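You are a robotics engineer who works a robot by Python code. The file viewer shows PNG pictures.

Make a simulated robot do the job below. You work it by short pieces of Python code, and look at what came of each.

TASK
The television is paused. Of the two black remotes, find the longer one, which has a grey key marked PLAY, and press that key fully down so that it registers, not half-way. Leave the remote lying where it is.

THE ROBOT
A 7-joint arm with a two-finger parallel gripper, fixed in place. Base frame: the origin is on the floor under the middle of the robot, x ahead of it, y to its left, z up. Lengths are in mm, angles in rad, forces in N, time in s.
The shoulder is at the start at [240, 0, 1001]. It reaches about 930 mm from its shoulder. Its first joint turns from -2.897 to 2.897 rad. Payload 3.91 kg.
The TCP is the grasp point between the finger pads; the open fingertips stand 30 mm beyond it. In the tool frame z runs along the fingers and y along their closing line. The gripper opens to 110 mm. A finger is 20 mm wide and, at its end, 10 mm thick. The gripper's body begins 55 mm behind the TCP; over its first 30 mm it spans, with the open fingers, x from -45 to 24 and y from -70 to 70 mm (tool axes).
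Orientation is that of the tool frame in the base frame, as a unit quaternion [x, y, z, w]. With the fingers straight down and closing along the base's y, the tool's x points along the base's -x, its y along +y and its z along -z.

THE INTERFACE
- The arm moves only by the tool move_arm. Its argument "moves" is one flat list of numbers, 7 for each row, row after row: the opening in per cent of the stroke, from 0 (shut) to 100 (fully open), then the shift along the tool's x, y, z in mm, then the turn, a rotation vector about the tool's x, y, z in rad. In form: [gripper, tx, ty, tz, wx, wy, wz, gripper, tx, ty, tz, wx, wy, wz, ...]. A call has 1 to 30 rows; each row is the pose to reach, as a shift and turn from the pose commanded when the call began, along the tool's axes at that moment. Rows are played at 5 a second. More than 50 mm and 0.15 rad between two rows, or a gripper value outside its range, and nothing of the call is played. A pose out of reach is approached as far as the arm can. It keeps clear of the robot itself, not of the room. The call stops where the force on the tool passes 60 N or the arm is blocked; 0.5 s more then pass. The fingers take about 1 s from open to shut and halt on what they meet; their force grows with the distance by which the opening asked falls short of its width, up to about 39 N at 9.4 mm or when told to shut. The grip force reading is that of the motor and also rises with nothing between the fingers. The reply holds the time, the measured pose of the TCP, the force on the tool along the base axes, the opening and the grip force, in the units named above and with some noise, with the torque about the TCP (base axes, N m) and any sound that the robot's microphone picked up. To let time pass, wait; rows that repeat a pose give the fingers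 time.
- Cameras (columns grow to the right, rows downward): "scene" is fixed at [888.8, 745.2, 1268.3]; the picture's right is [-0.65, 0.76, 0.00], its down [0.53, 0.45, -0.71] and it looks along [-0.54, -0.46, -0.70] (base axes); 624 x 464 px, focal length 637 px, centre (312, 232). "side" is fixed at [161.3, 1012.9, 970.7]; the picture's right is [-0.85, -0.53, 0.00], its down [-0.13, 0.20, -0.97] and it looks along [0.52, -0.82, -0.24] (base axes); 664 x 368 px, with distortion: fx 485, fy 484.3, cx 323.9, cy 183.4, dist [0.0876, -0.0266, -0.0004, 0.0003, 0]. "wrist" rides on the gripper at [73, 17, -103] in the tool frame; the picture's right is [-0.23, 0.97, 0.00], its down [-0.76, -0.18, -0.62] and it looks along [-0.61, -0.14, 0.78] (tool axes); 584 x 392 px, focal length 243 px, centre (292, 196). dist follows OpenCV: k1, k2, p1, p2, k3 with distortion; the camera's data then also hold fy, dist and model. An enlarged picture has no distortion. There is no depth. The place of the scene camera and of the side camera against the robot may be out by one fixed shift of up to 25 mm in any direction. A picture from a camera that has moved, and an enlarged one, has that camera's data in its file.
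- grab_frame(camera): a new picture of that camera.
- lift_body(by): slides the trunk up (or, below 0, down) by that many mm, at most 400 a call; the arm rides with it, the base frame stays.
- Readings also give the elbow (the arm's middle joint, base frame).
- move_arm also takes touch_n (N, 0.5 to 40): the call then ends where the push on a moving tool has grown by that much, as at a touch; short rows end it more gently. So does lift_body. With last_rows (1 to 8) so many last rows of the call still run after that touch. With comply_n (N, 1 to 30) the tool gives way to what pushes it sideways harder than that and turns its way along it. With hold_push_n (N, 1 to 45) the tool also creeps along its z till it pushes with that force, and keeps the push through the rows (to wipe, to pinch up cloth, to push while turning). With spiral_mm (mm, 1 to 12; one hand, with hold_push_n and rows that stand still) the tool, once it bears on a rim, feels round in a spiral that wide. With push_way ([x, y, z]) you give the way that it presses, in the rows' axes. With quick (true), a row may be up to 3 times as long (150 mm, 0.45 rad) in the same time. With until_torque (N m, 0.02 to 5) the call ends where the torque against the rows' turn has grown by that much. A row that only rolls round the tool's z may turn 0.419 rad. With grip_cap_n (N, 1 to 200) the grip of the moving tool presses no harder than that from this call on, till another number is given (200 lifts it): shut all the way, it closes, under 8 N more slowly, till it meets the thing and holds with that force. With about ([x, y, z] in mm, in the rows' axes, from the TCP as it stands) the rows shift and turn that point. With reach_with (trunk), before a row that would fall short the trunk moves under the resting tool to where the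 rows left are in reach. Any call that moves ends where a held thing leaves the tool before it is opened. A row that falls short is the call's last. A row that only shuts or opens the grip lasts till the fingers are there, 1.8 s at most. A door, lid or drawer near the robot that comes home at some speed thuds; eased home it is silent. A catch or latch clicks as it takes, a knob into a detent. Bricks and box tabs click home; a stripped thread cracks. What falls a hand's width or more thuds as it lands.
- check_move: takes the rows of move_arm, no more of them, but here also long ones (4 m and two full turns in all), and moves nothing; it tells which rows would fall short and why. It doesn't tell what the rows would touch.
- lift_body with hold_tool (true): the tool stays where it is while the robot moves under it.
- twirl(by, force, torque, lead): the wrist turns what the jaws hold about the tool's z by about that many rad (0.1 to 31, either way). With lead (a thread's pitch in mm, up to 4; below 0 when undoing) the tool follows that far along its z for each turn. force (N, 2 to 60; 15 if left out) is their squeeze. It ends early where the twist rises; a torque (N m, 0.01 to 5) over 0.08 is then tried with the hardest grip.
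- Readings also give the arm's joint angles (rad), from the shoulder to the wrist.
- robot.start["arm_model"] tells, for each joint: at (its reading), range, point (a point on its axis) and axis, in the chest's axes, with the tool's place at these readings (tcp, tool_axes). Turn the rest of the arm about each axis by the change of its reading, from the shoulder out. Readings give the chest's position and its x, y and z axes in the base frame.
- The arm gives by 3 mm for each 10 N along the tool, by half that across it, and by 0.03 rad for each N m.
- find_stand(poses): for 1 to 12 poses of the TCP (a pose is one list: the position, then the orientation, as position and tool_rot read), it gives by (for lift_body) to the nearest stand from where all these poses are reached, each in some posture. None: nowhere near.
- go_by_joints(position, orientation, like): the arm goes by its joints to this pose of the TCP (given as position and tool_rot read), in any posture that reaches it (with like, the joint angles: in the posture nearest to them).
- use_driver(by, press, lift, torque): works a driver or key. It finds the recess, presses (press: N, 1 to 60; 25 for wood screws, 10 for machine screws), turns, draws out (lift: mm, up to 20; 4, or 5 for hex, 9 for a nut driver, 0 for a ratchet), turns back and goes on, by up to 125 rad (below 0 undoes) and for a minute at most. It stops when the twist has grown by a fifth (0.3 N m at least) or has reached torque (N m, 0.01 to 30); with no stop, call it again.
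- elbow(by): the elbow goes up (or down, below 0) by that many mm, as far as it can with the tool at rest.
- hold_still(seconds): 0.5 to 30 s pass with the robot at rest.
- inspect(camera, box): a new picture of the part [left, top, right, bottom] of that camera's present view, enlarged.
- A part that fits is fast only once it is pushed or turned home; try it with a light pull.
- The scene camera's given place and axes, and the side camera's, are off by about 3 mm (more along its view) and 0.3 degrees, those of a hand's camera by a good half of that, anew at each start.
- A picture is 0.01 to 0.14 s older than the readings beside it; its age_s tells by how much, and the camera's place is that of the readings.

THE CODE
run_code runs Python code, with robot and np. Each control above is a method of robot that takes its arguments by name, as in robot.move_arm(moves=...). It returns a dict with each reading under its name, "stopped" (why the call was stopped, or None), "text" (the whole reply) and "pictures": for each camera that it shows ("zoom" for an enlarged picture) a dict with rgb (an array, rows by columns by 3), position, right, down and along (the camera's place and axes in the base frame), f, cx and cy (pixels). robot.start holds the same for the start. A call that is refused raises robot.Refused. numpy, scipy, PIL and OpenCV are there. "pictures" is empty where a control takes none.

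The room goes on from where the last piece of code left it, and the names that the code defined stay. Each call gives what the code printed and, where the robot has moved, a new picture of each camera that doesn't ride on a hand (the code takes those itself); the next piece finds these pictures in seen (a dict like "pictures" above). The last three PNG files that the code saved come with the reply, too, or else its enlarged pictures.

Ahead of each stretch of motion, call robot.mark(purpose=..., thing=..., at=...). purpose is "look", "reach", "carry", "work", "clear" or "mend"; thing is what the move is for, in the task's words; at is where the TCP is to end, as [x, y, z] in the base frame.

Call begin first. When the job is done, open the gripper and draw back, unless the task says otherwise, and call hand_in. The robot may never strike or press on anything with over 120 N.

Request:
begin()

```text
The code runs in /workdir/runs/start0.
t: 0.0
position: [596.1, 297.7, 969.1]
tool_rot: [0.0, 1.0, 0.0, 0.0]
wrist_force: [0.0, -0.7, 0.9]
ft_torque: [0.01, 0.01, -0.01]
opening: 109.9
gripper_force: 0.0
joint angles: [0.265, 1.848, -1.326, 1.826, -1.237, 1.726, -1.52]
elbow: [580.7, -57.6, 1106.8]
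trunk travel left (down, up): [-516.0, 167.0]
chest position: [139.6, 0.6, 1001.1]
chest axes: [[1.0, 0.0, 0.0], [0.0, 1.0, 0.0], [0.0, 0.0, 1.0]]
at 0 s; pictures: scene, side
```

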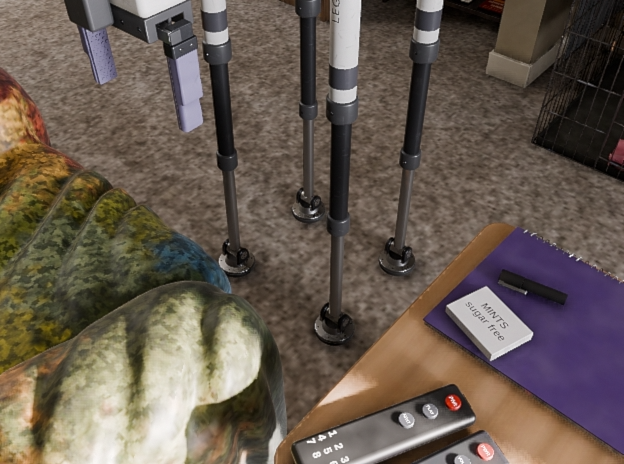

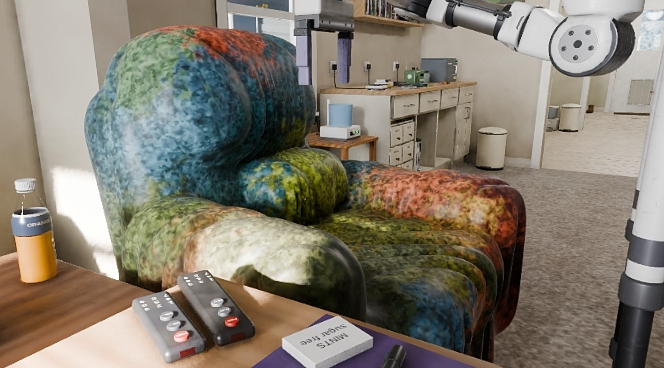

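```python
from PIL import Image
print(robot.start.keys()); print(robot.start['arm_model'])
a=robot.inspect(camera='scene',box=[280,340,520,464]); Image.fromarray(a['pictures']['zoom']['rgb']).save('a.png')
b=robot.inspect(camera='side',box=[120,255,280,368]); Image.fromarray(b['pictures']['zoom']['rgb']).save('b.png')
c=robot.grab_frame(camera='wrist'); Image.fromarray(c['pictures']['wrist']['rgb']).save('c.png')
for r in (a,b,c):
    print(r['text'])
    for k,v in r['pictures'].items(): print(k,{kk:vv for kk,vv in v.items() if kk!='rgb'}, v['rgb'].shape)
```

```text
dict_keys(['stopped', 'text', 't', 'position', 'tool_rot', 'wrist_force', 'ft_torque', 'opening', 'gripper_force', 'joint angles', 'elbow', 'trunk travel left (down, up)', 'chest position', 'chest axes', 'pictures', 'arm_model'])
{'at': [0.26581, 1.84848, -1.32662, 1.82596, -1.23674, 1.727, -1.52071], 'range': [[-2.86234, 2.86234], [-1.15192, 2.16421], [-2.56563, 2.56563], [0.03491, 2.56563], [-2.86234, 2.86234], [-2.00713, 2.00713], [-3.00197, 3.00197]], 'point': [[100.0, 0.0, 100.0], [100.0, 0.0, 0.0], [200.2, -27.3, 29.6], [440.8, -57.3, 106.9], [468.5, 56.2, 136.3], [456.4, 297.7, 174.4], [456.4, 297.8, 104.4]], 'axis': [[0.0, 0.0, -1.0], [-0.2626, -0.9649, 0.0], [0.928, -0.2526, 0.2741], [-0.3201, -0.1635, 0.9332], [-0.0495, 0.9865, 0.1559], [-0.9987, -0.0501, 0.0], [-0.0001, 0.0003, -1.0]], 'slides': [False, False, False, False, False, False, False], 'tcp': [456.4, 297.8, -30.6], 'tool_axes': [[-1.0, 0.0, 0.0001], [0.0, 1.0, 0.0003], [-0.0001, 0.0003, -1.0]]}
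2.60 times; it has an f, cx and cy of its own
zoom {'position': array([ 888.8,  745.2, 1268.3]), 'right': array([-0.6484,  0.7613,  0.    ]), 'down': array([ 0.5338,  0.4546, -0.713 ]), 'along': array([-0.5428, -0.4623, -0.7012]), 'f': 1657.3, 'cx': 83.2, 'cy': -139.2, 'age_s': 0.017} (464, 624, 3)
3.31 times; it has an f, cx and cy of its own
zoom {'position': array([ 161.3, 1012.9,  970.7]), 'right': array([-0.847 , -0.5317,  0.    ]), 'down': array([-0.1261,  0.201 , -0.9714]), 'along': array([ 0.5165, -0.8228, -0.2373]), 'f': 1604.0, 'cx': 735.7, 'cy': -233.8, 'age_s': 0.028} (370, 664, 3)
taken
wrist {'position': array([ 523.6,  315. , 1072.6]), 'right': array([ 2.258e-01,  9.742e-01, -7.000e-04]), 'down': array([ 0.7627, -0.1764,  0.6222]), 'along': array([ 0.606 , -0.1409, -0.7828]), 'f': 243.2, 'cx': 292.0, 'cy': 196.0, 'age_s': 0.045} (392, 584, 3)
at 0 s; pictures: a.png, b.png, c.png
```

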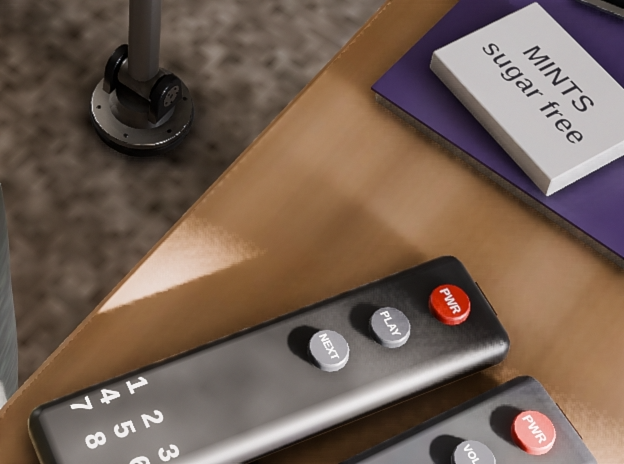

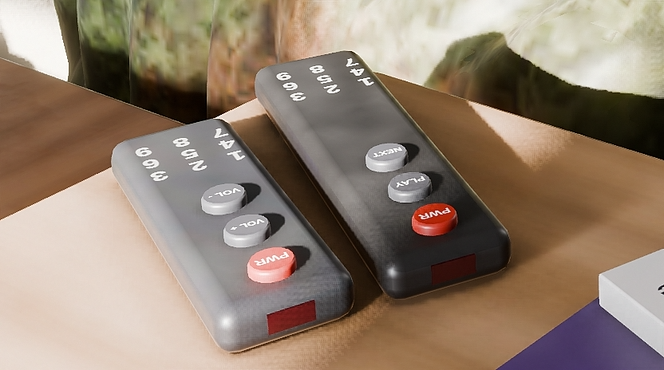

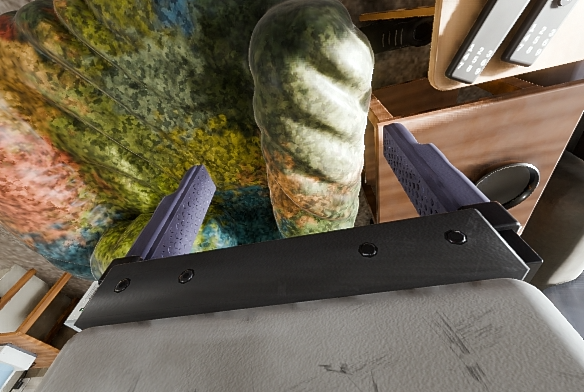

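```python
def Z(cam,box,fn=None):
    r=robot.inspect(camera=cam,box=box); p=r['pictures']['zoom']
    if fn: Image.fromarray(p['rgb']).save(fn)
    return p
def ray(p,u,v):
    d=p['along']+p['right']*(u-p['cx'])/p['f']+p['down']*(v-p['cy'])/p['f']
    return np.array(p['position'],float),d/np.linalg.norm(d)
def tri(rs):
    A=np.zeros((3,3));b=np.zeros(3)
    for o,d in rs:
        M=np.eye(3)-np.outer(d,d);A+=M;b+=M@o
    x=np.linalg.solve(A,b)
    return x,[np.linalg.norm(np.cross(x-o,d)) for o,d in rs]
def proj(p,X):
    d=np.array(X)-p['position'];z=d@p['along']
    return np.array([p['cx']+p['f']*(d@p['right'])/z,p['cy']+p['f']*(d@p['down'])/z])
pa=a['pictures']['zoom'];pb=b['pictures']['zoom']
for n,u,v in [('PWR',(450,303),(434,213)),('PLAY',(391,325),(409,182)),('NEXT',(329,349),(386,152))]:
    print(n,tri([ray(pa,*u),ray(pb,*v)]))
s1=Z('scene',[380,372,484,450],'a.png')
s2=Z('side',[170,280,280,342],'b.png')
```

```text
PWR (array([529.02093358, 630.78630385, 679.16913835]), [np.float64(0.47385028688034075), np.float64(0.4738502868801986)])
PLAY (array([552.60385105, 618.33791986, 679.06452944]), [np.float64(0.2917157812269015), np.float64(0.29171578122700176)])
NEXT (array([576.90796367, 605.44319328, 678.88498181]), [np.float64(0.4334777318365063), np.float64(0.4334777318366463)])
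at 0 s; pictures: a.png, b.png
```

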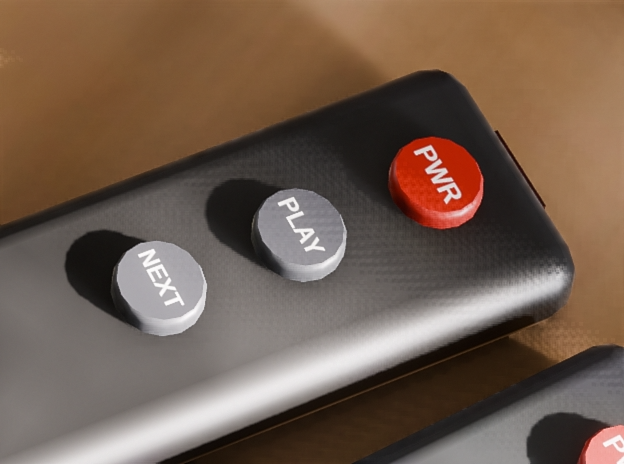

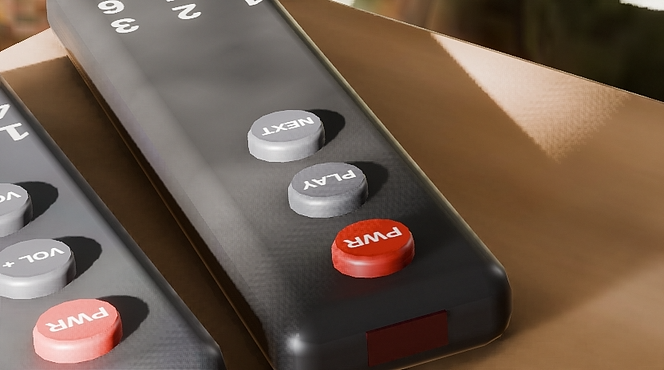

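```python
f1=Z('scene',[60,10,240,144],'a.png')
f2=Z('side',[270,28,380,90],'b.png')
for p in (f1,f2):
    print({k:v for k,v in p.items() if k!='rgb'})
    for sy in (-1,1):
        for dx in (-10,10):
            for dy in (55,65):
                print(sy,dx,dy,proj(p,[596.1+dx,297.7+sy*dy,939.1]).round(1))
```

```text
{'position': array([ 888.8,  745.2, 1268.3]), 'right': array([-0.6484,  0.7613,  0.    ]), 'down': array([ 0.5338,  0.4546, -0.713 ]), 'along': array([-0.5428, -0.4623, -0.7012]), 'f': 2207.2, 'cx': 873.0, 'cy': 768.7, 'age_s': 0.017}
-1 -10 55 [217.7 222.4]
-1 -10 65 [195.9 210.5]
-1 10 55 [159.7 251. ]
-1 10 65 [138.  238.7]
1 -10 55 [480.5 365.6]
1 -10 65 [506.7 379.9]
1 10 55 [422.4 399.6]
1 10 65 [448.6 414.4]
{'position': array([ 161.3, 1012.9,  970.7]), 'right': array([-0.847 , -0.5317,  0.    ]), 'down': array([-0.1261,  0.201 , -0.9714]), 'along': array([ 0.5165, -0.8228, -0.2373]), 'f': 2939.9, 'cx': 325.2, 'cy': 934.8, 'age_s': 0.028}
-1 -10 55 [495.  327.8]
-1 -10 65 [511.4 326.8]
-1 10 55 [435.8 326.5]
-1 10 65 [452.6 325.5]
1 -10 55 [291.7 340.9]
1 -10 65 [270.8 342.3]
1 10 55 [228.3 339.3]
1 10 65 [207.1 340.6]
at 0 s; pictures: a.png, b.png
```

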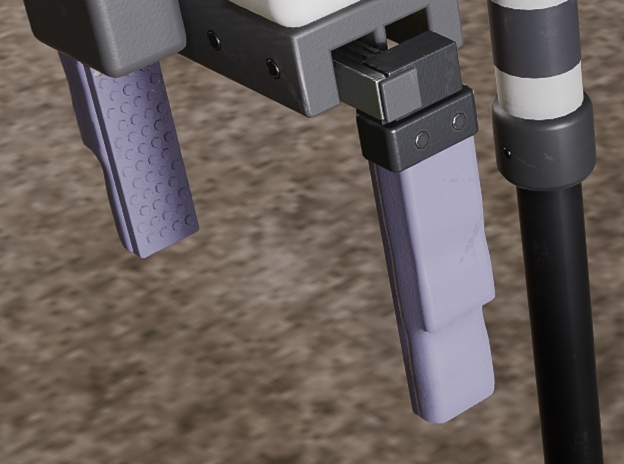

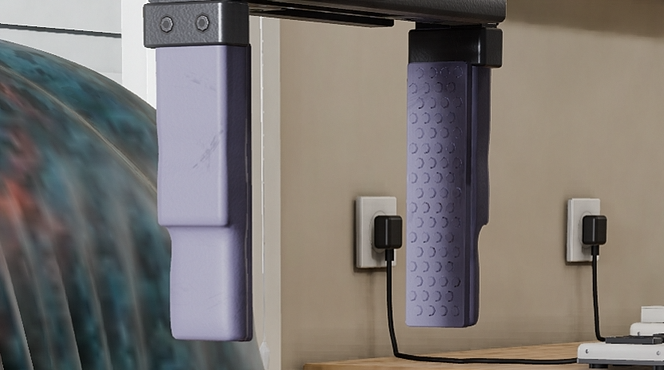

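```python
offs=[]
for (dx,dy),u,v in [((-10,-55),(200,229),(465,327)),((10,-55),(141,259),(406,326)),((-10,65),(496,390),(235,341)),((10,65),(437,425),(170,339))]:
    x,e=tri([ray(f1,*u),ray(f2,*v)]);t=np.array([596.1+dx,297.7+dy,939.1]);print(x,e,t-x);offs.append(t-x)
off=np.mean(offs,0);print(off)
K={}
for n,u,v in [('PWR',(436,176),(373,238)),('PLAY',(299,228),(328,180)),('NEXT',(160,280),(286,128))]:
    x,e=tri([ray(s1,*u),ray(s2,*v)]);K[n]=x+off;print(n,x,e,K[n])
def onz(p,u,v,z):
    o,d=ray(p,u,v);return o+d*(z-o[2])/d[2]
print('diam',np.linalg.norm(onz(s1,252,228,679)-onz(s1,346,228,679)))
from scipy.spatial.transform import Rotation as Rot
ax=K['NEXT']-K['PWR'];print(np.degrees(np.arctan2(ax[1],ax[0])))
R0=Rot.from_quat([0,1,0,0])
for yaw in (-28,0,30,62):
    R=Rot.from_euler('z',yaw,degrees=True)*R0
    print(yaw,robot.find_stand(poses=[list(K['PLAY']+[0,0,h])+list(R.as_quat()) for h in (20,100)])['text'])
```

```text
[593.98584213 245.31965215 940.20394827] [np.float64(1.1323963273176816), np.float64(1.132396327317421)] [-7.88584213 -2.61965215 -1.10394827]
[614.09247669 245.36382446 940.0469158 ] [np.float64(1.0599734257727258), np.float64(1.0599734257727809)] [-7.99247669 -2.66382446 -0.9469158 ]
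[593.56436357 366.97039804 940.3523543 ] [np.float64(1.1864977781376937), np.float64(1.1864977781375512)] [-7.46436357 -4.27039804 -1.2523543 ]
[613.79282542 367.29856238 940.52706995] [np.float64(1.2982492274184712), np.float64(1.2982492274187571)] [-7.69282542 -4.59856238 -1.42706995]
[-7.75887695 -3.53810926 -1.18257208]
PWR [528.73281142 630.47278631 678.93666276] [np.float64(0.21481776434876096), np.float64(0.21481776434888591)] [520.97393447 626.93467706 677.75409068]
PLAY [552.69934593 617.75602289 678.85184319] [np.float64(0.23814774921564638), np.float64(0.23814774921565035)] [544.94046898 614.21791363 677.66927111]
NEXT [576.42306307 605.17249865 678.61038231] [np.float64(0.07681081297562833), np.float64(0.07681081297558187)] [568.66418612 601.63438939 677.42781023]
diam 16.220088616938767
-27.946521645635862
-28 by: None
0 by: None
30 by: None
62 by: None
at 0 s; pictures: scene, side
```

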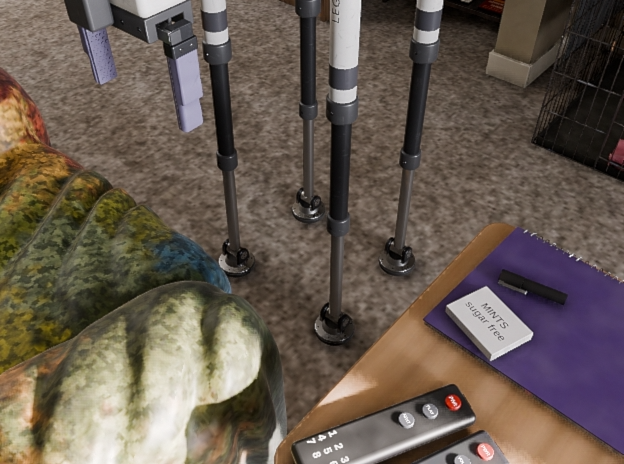

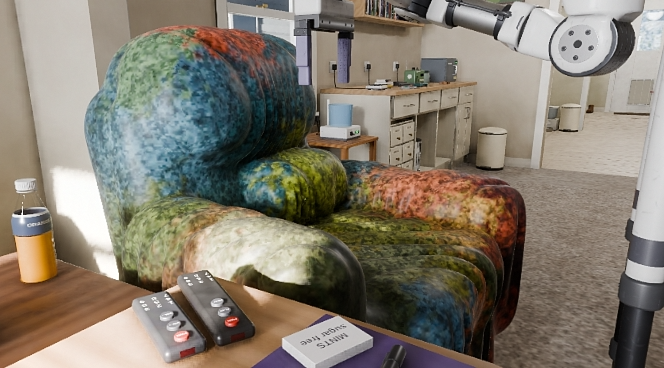

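```python
P0=np.array(robot.start['position'],float)
def row(g,P,R,Pc,Rc):
    return [float(g)]+[float(x) for x in Rc.inv().apply(np.array(P)-Pc)]+[float(x) for x in (Rc.inv()*R).as_rotvec()]
for yaw in (-118,-28,0,30,62,152):
    R=Rot.from_euler('z',yaw,degrees=True)*R0
    m=row(0,K['PLAY']+[0,0,110],R,P0,R0)+row(0,K['PLAY']+[0,0,20],R,P0,R0)
    r=robot.check_move(moves=m)
    print(yaw,r)
print(robot.find_stand(poses=[[596.1,297.7,969.1,0,1,0,0]]))
```

```text
-118 {'stopped': None, 'text': 'every row is in reach', 'every row is in reach': '', 'pictures': {}}
-28 {'stopped': None, 'text': 'every row is in reach', 'every row is in reach': '', 'pictures': {}}
0 {'stopped': None, 'text': 'every row is in reach', 'every row is in reach': '', 'pictures': {}}
30 {'stopped': None, 'text': 'every row is in reach', 'every row is in reach': '', 'pictures': {}}
62 {'stopped': None, 'text': 'every row is in reach', 'every row is in reach': '', 'pictures': {}}
152 {'stopped': None, 'text': 'would fall short: row 1, 2 (row 1: joint 7 at its end (1 is at the shoulder); short by 150.0 mm and 1.082 rad; another posture of the arm reaches the last pose; with reach_with the robot looks for a place from which the rows are in reach)', 'would fall short': 'row 1, 2 (row 1: joint 7 at its end (1 is at the shoulder); short by 150.0 mm and 1.082 rad; another posture of the arm reaches the last pose; with reach_with the robot looks for a place from which the rows are in reach)', 'pictures': {}}
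{'stopped': None, 'text': 'by: 0.0', 'by': 0.0, 'pictures': {}}
at 0 s; pictures: scene, side
```

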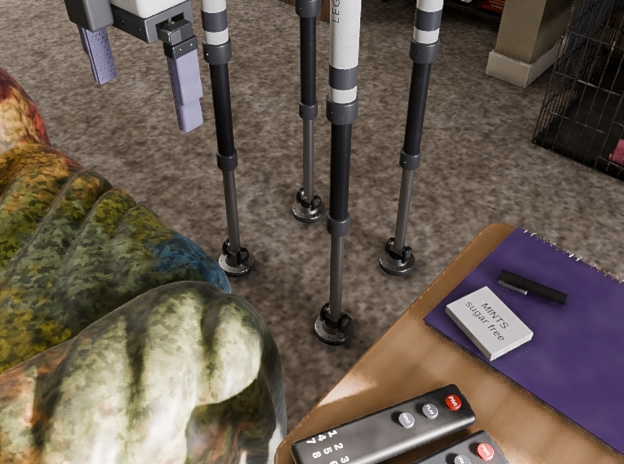

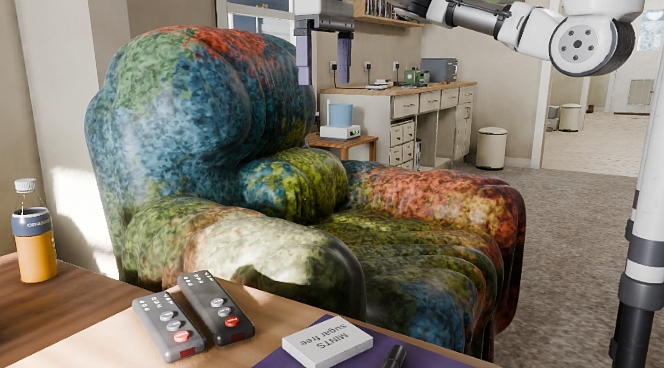

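```python
Rt=Rot.from_euler('z',-28,degrees=True)*R0
H=K['PLAY']+[0,0,70]
C=np.array([H[0]+8,H[1]-50,H[2]+130])
N=16;m=[];prev=P0
for i in range(1,N+1):
    t=i/N;s=t*t*(3-2*t)
    P=(1-s)**2*P0+2*s*(1-s)*C+s*s*H
    assert np.linalg.norm(P-prev)<50;prev=P
    m+=row(max(0,100*(1-i/10)),P,Rot.from_euler('z',-28*s,degrees=True)*R0,P0,R0)
ck=robot.check_move(moves=m);print(ck['text'])
if 'every row' in ck['text']:
    robot.mark(purpose='reach',thing='PLAY key of the longer black remote',at=[float(x) for x in H])
    r=robot.move_arm(moves=m);print(r['text'])
    w=robot.grab_frame(camera='wrist')['pictures']['wrist'];Image.fromarray(w['rgb']).save('a.png')
    print({k:proj(w,v) for k,v in K.items()})
    u,v=proj(w,K['PLAY'])
    w1=Z('wrist',[int(u-75),int(v-45),int(u+75),int(v+55)],'b.png')
    s3=Z('side',[140,225,320,335],'c.png')
    print({k:proj(w1,v) for k,v in K.items()})
```

```text
every row is in reach
t: 3.5
position: [546.0, 613.6, 747.9]
tool_rot: [0.24, 0.971, 0.001, -0.001]
wrist_force: [1.0, -0.2, 0.2]
ft_torque: [0.0, -0.03, -0.02]
opening: 0.2
gripper_force: 30.9
joint angles: [-0.696, 1.56, -1.717, 0.829, -1.478, 1.454, -1.134]
elbow: [495.7, 257.2, 992.0]
joints allow a turn about the tool's z of: [4.189, -1.745]
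trunk travel left (down, up): [-516.0, 167.0]
chest position: [139.7, 0.7, 1001.1]
chest axes: [[1.0, 0.0, -0.0001], [0.0, 1.0, -0.0001], [0.0001, 0.0001, 1.0]]
{'PWR': array([282.87995798,  92.88664186]), 'PLAY': array([291.86374256, 129.78977448]), 'NEXT': array([299.28693997, 160.18347352])}
{'PWR': array([260.38733637,  35.88540231]), 'PLAY': array([295.36942518, 179.58304453]), 'NEXT': array([324.274721  , 297.93350914])}
at 4 s; pictures: scene, side, a.png, b.png, c.png
```

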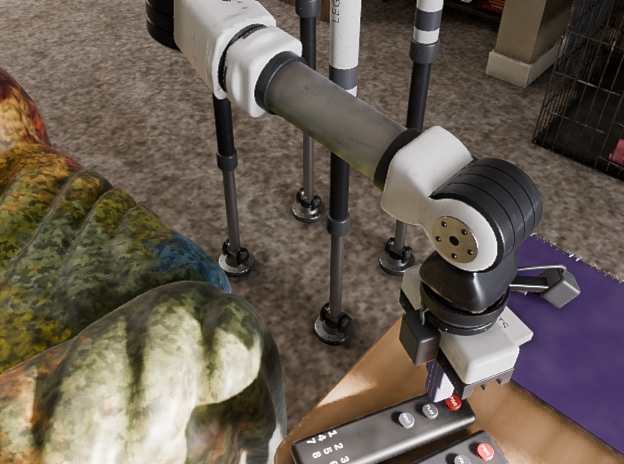

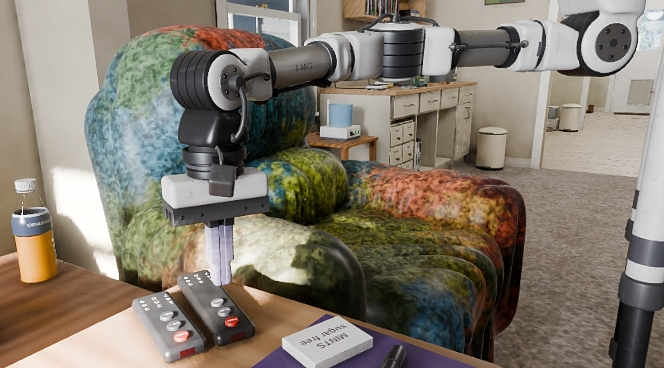

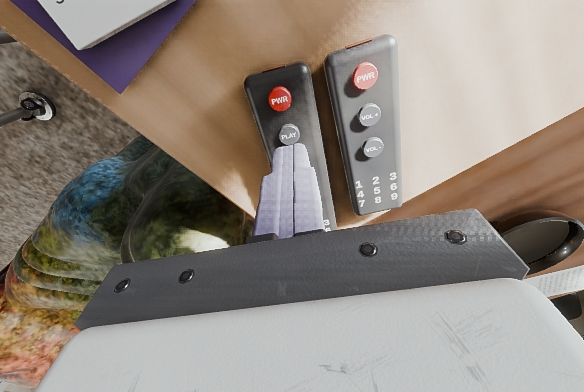

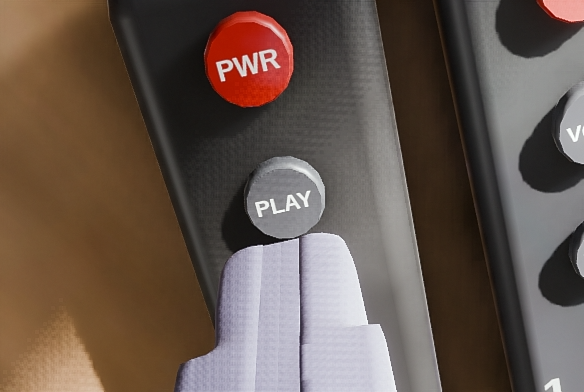

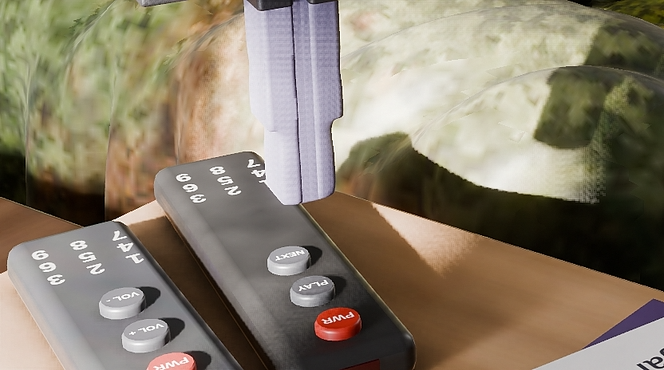

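```python
Pm=np.array(r['position']);Rm=Rot.from_quat(r['tool_rot'])
print('wrist key',onz(w1,284,204,677.7),onz(w1,248,64,677.7))
print('tip edge pred',[proj(w1,Pm+Rm.apply([10,y,30])).round(1) for y in (-10,0,10)])
s4=Z('scene',[388,360,492,438],'a.png')
s5=Z('side',[168,262,278,324],'b.png')
from PIL import ImageDraw
for p,fn in ((s4,'a.png'),(s5,'b.png')):
    im=Image.fromarray(p['rgb']).convert('RGB');d=ImageDraw.Draw(im)
    pts=[tuple(proj(p,Pm+Rm.apply([x,y,30])-off)) for x,y in ((10,10),(10,-10),(-10,-10),(-10,10),(10,10))]
    print(np.round(pts,1))
    d.line(pts,fill=(0,255,0))
    u,v=proj(p,K['PLAY']-off);d.ellipse([u-2,v-2,u+2,v+2],fill=(0,255,0))
    im.save(fn)
def sh(rr): return rr[0]+off,rr[1]
print(tri([sh(ray(s1,299,228)),sh(ray(s2,328,180)),ray(w1,284,204)]))
```

```text
wrist key [547.25502644 609.2585419  677.7       ] [523.07787122 622.03295588 677.7       ]
tip edge pred [array([219.4, 246.5]), array([282. , 233.1]), array([346. , 219.3])]
[[360.1 204.1]
 [298.9 106.4]
 [193.4 145.2]
 [252.9 244.5]
 [360.1 204.1]]
[[295.6 132.7]
 [392.2 111. ]
 [358.8  75.2]
 [264.3  95.7]
 [295.6 132.7]]
(array([545.95666305, 612.4167324 , 678.07104053]), [np.float64(2.1824770320776574), np.float64(1.2142678861908793), np.float64(3.0267649724655854)])
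at 4 s; pictures: a.png, b.png
```

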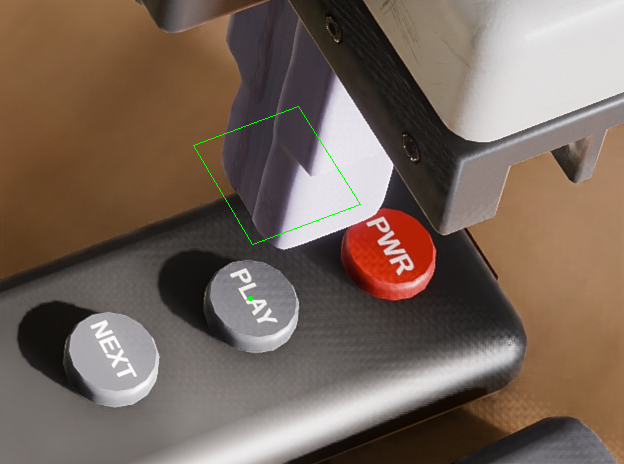

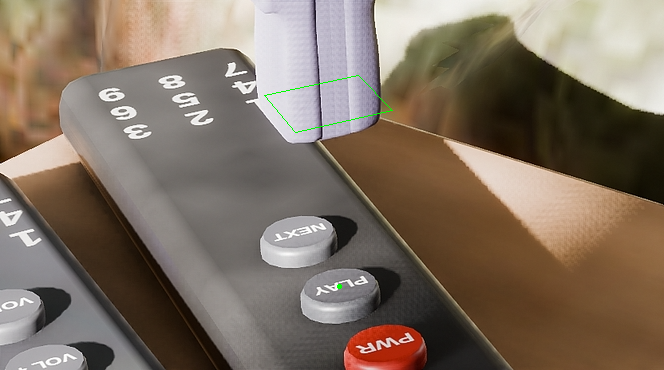

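```python
tip=Pm+Rm.apply([0,0,30])
ua=proj(s4,tip-off)+[22,10];ub=proj(s5,tip-off)+[-11,14]
x,e=tri([ray(s4,*ua),ray(s5,*ub)]);off2=tip-x;print(x,e,off2)
K2=K['PLAY']-off+off2;print(K2, onz(w1,284,204,K2[2]),onz(w1,284+1,204-7,K2[2]))
```

```text
[552.65073931 621.09780104 718.07965741] [np.float64(0.3811836258153488), np.float64(0.3811836258152806)] [-6.69457989 -7.42517321 -0.17953746]
[546.00476605 610.33084968 678.67230573] [546.9281893  609.55953918 678.67230573] [545.97022079 610.66283215 678.67230573]
at 4 s; pictures: none, as the robot has not moved
```

```python
KP=np.array([546.2,610.2,678.5])
dxy=KP[:2]-Pm[:2]
dz=[4,9,14,19,24,29,33,36,38,39,40,41,42,43,44,45,46,47,48]
m=[]
for z in dz:
    s=min(1,z/24)
    m+=[0.0]+[float(v) for v in Rt.inv().apply([dxy[0]*s,dxy[1]*s,-z])]+[0.,0.,0.]
robot.mark(purpose='work',thing='PLAY key of the longer black remote',at=[546.2,610.2,705.0])
r2=robot.move_arm(moves=m,touch_n=7);print(r2['text'])
s6=Z('side',[170,280,280,342],'a.png')
w2=Z('wrist',[200,70,380,190],'b.png')
```

```text
t: 7.8
position: [544.3, 611.2, 707.6]
tool_rot: [0.24, 0.971, 0.001, -0.001]
wrist_force: [0.0, -0.8, 2.5]
ft_torque: [-0.02, -0.02, -0.01]
opening: 0.2
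gripper_force: 30.2
joint angles: [-0.702, 1.504, -1.74, 0.819, -1.501, 1.398, -1.138]
elbow: [491.1, 259.4, 970.4]
joints allow a turn about the tool's z of: [4.189, -1.745]
trunk travel left (down, up): [-516.0, 167.0]
chest position: [139.5, 0.5, 1001.1]
chest axes: [[1.0, 0.0, 0.0001], [0.0, 1.0, 0.0001], [-0.0001, -0.0001, 1.0]]
heard: click, click
stopped in row 19: the force on the tool changed by as much as was asked; the commanded pose now lies on the row's line, as far along as the tool got
at 8 s; pictures: scene, side, a.png, b.png
```

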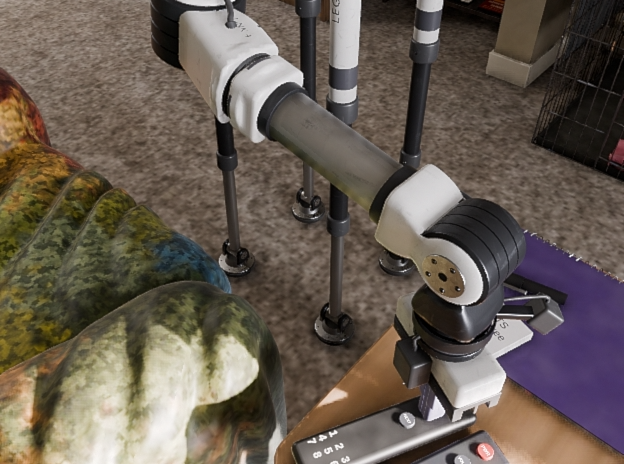

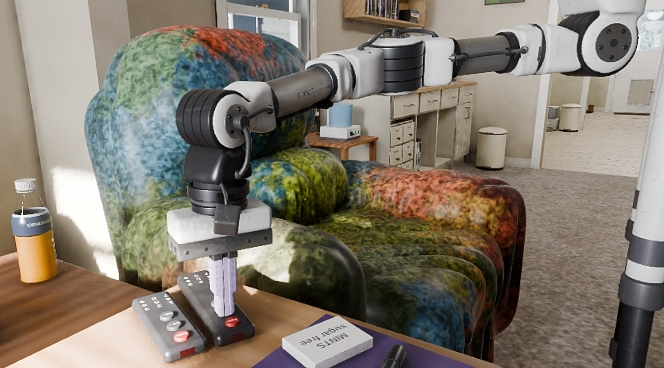

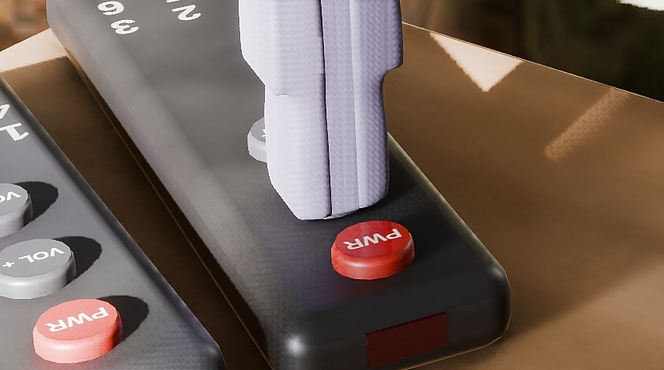

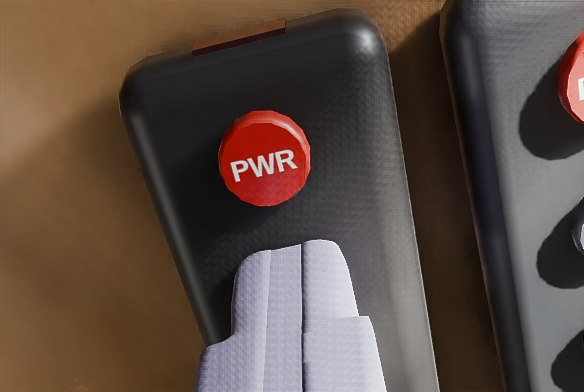

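```python
h=robot.hold_still(seconds=0.5);print(h['text'])
s7=Z('side',[170,280,280,342]);s8=Z('scene',[380,372,484,450],'b.png')
A=Image.fromarray(s2['rgb']).crop((240,100,440,290)).resize((700,665),Image.BICUBIC)
B=Image.fromarray(s7['rgb']).crop((240,100,440,290)).resize((700,665),Image.BICUBIC)
im=Image.new('RGB',(1400,665));im.paste(A,(0,0));im.paste(B,(700,0));im.save('a.png')
Ph=np.array(h['position'])
print([proj(s7,Ph+Rm.apply([10,y,30])-off2).round(1) for y in (-10,0,10)])
print([proj(s7,KP+Rm.apply([8,0,z])-off2).round(1) for z in (0,1,2,3,4,5)])
```

```text
t: 8.3
position: [544.3, 611.2, 707.6]
tool_rot: [0.24, 0.971, 0.001, -0.001]
wrist_force: [0.2, -0.1, 2.3]
mean force: [0.12, 0.36, 2.6]
ft_torque: [0.01, 0.0, 0.01]
opening: 0.2
gripper_force: 30.3
joint angles: [-0.702, 1.504, -1.74, 0.819, -1.503, 1.398, -1.138]
elbow: [491.1, 259.4, 970.4]
trunk travel left (down, up): [-516.0, 167.0]
chest position: [139.5, 0.5, 1001.1]
chest axes: [[1.0, 0.0, 0.0001], [0.0, 1.0, 0.0001], [-0.0001, -0.0001, 1.0]]
[array([394. , 198.3]), array([346.8, 210.5]), array([298.7, 223. ])]
[array([339.8, 197.5]), array([340., 202.]), array([340.2, 206.4]), array([340.5, 210.9]), array([340.7, 215.4]), array([340.9, 219.9])]
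at 8 s; pictures: scene, side, b.png, a.png
```

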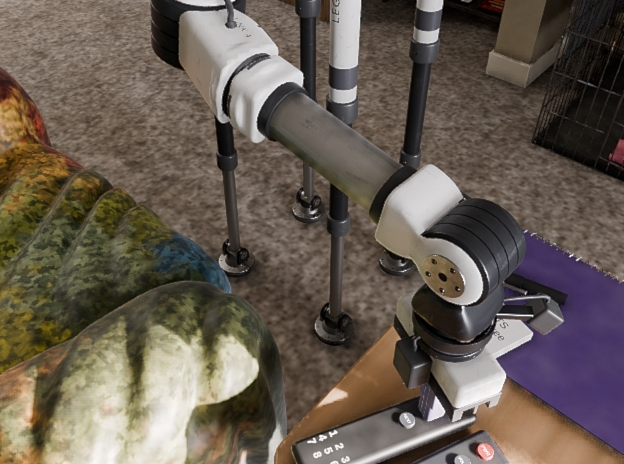

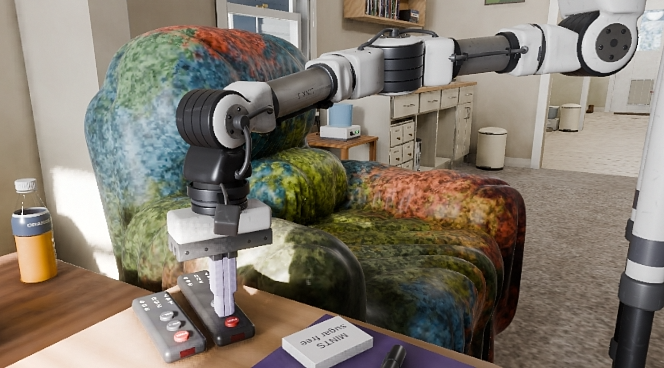

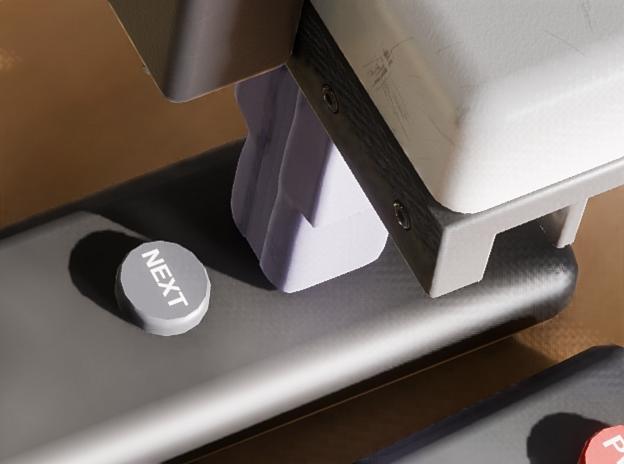

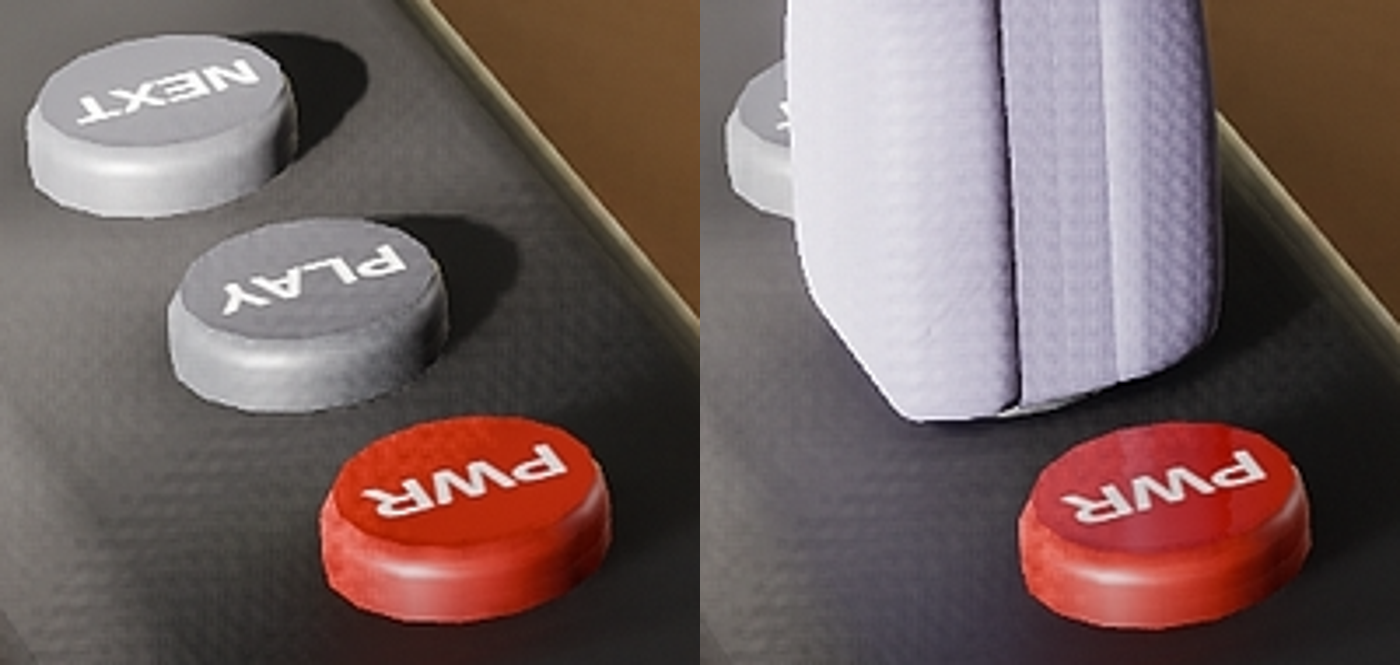

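```python
m=[]
for g,z in [(0,6),(0,20),(10,42),(35,68),(60,92),(85,110),(100,120)]:
    m+=[float(g),0.,0.,-float(z),0.,0.,0.]
robot.mark(purpose='clear',thing='PLAY key of the longer black remote',at=[545.0,611.0,827.0])
r3=robot.move_arm(moves=m);print(r3['text'])
s9=Z('side',[120,255,280,368],'a.png');s10=Z('scene',[280,340,520,464],'b.png')
```

```text
t: 10.2
position: [544.1, 610.9, 826.0]
tool_rot: [0.24, 0.971, 0.001, 0.001]
wrist_force: [0.3, 0.0, -0.2]
ft_torque: [-0.01, -0.01, 0.0]
opening: 110.0
gripper_force: 0.0
joint angles: [-0.677, 1.667, -1.672, 0.866, -1.435, 1.555, -1.119]
elbow: [498.5, 252.3, 1028.5]
joints allow a turn about the tool's z of: [4.189, -1.745]
trunk travel left (down, up): [-516.0, 167.0]
chest position: [139.6, 0.7, 1001.1]
chest axes: [[1.0, 0.0, 0.0], [0.0, 1.0, -0.0001], [0.0, 0.0001, 1.0]]
at 10 s; pictures: scene, side, a.png, b.png
```

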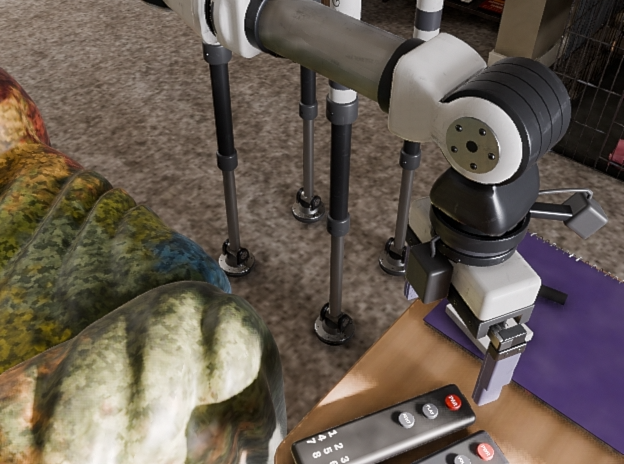

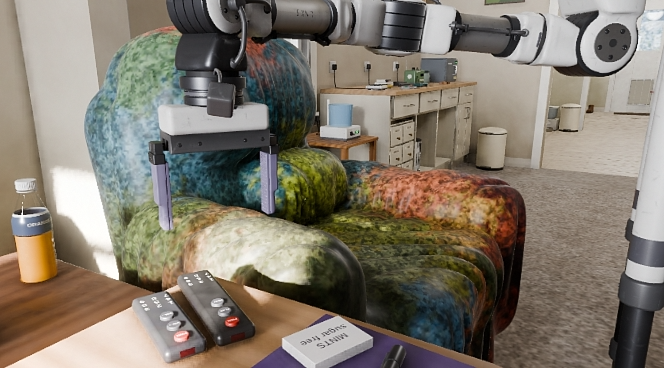

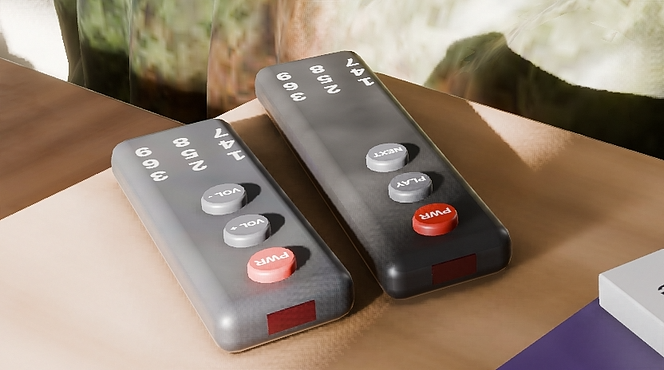

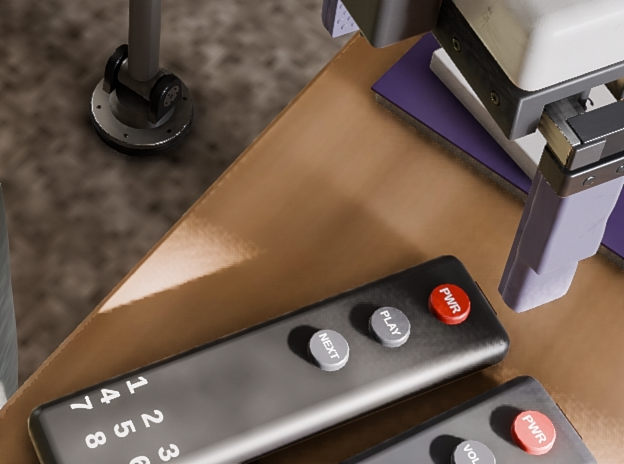

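Request:
hand_in()

```text
Handed in.
```

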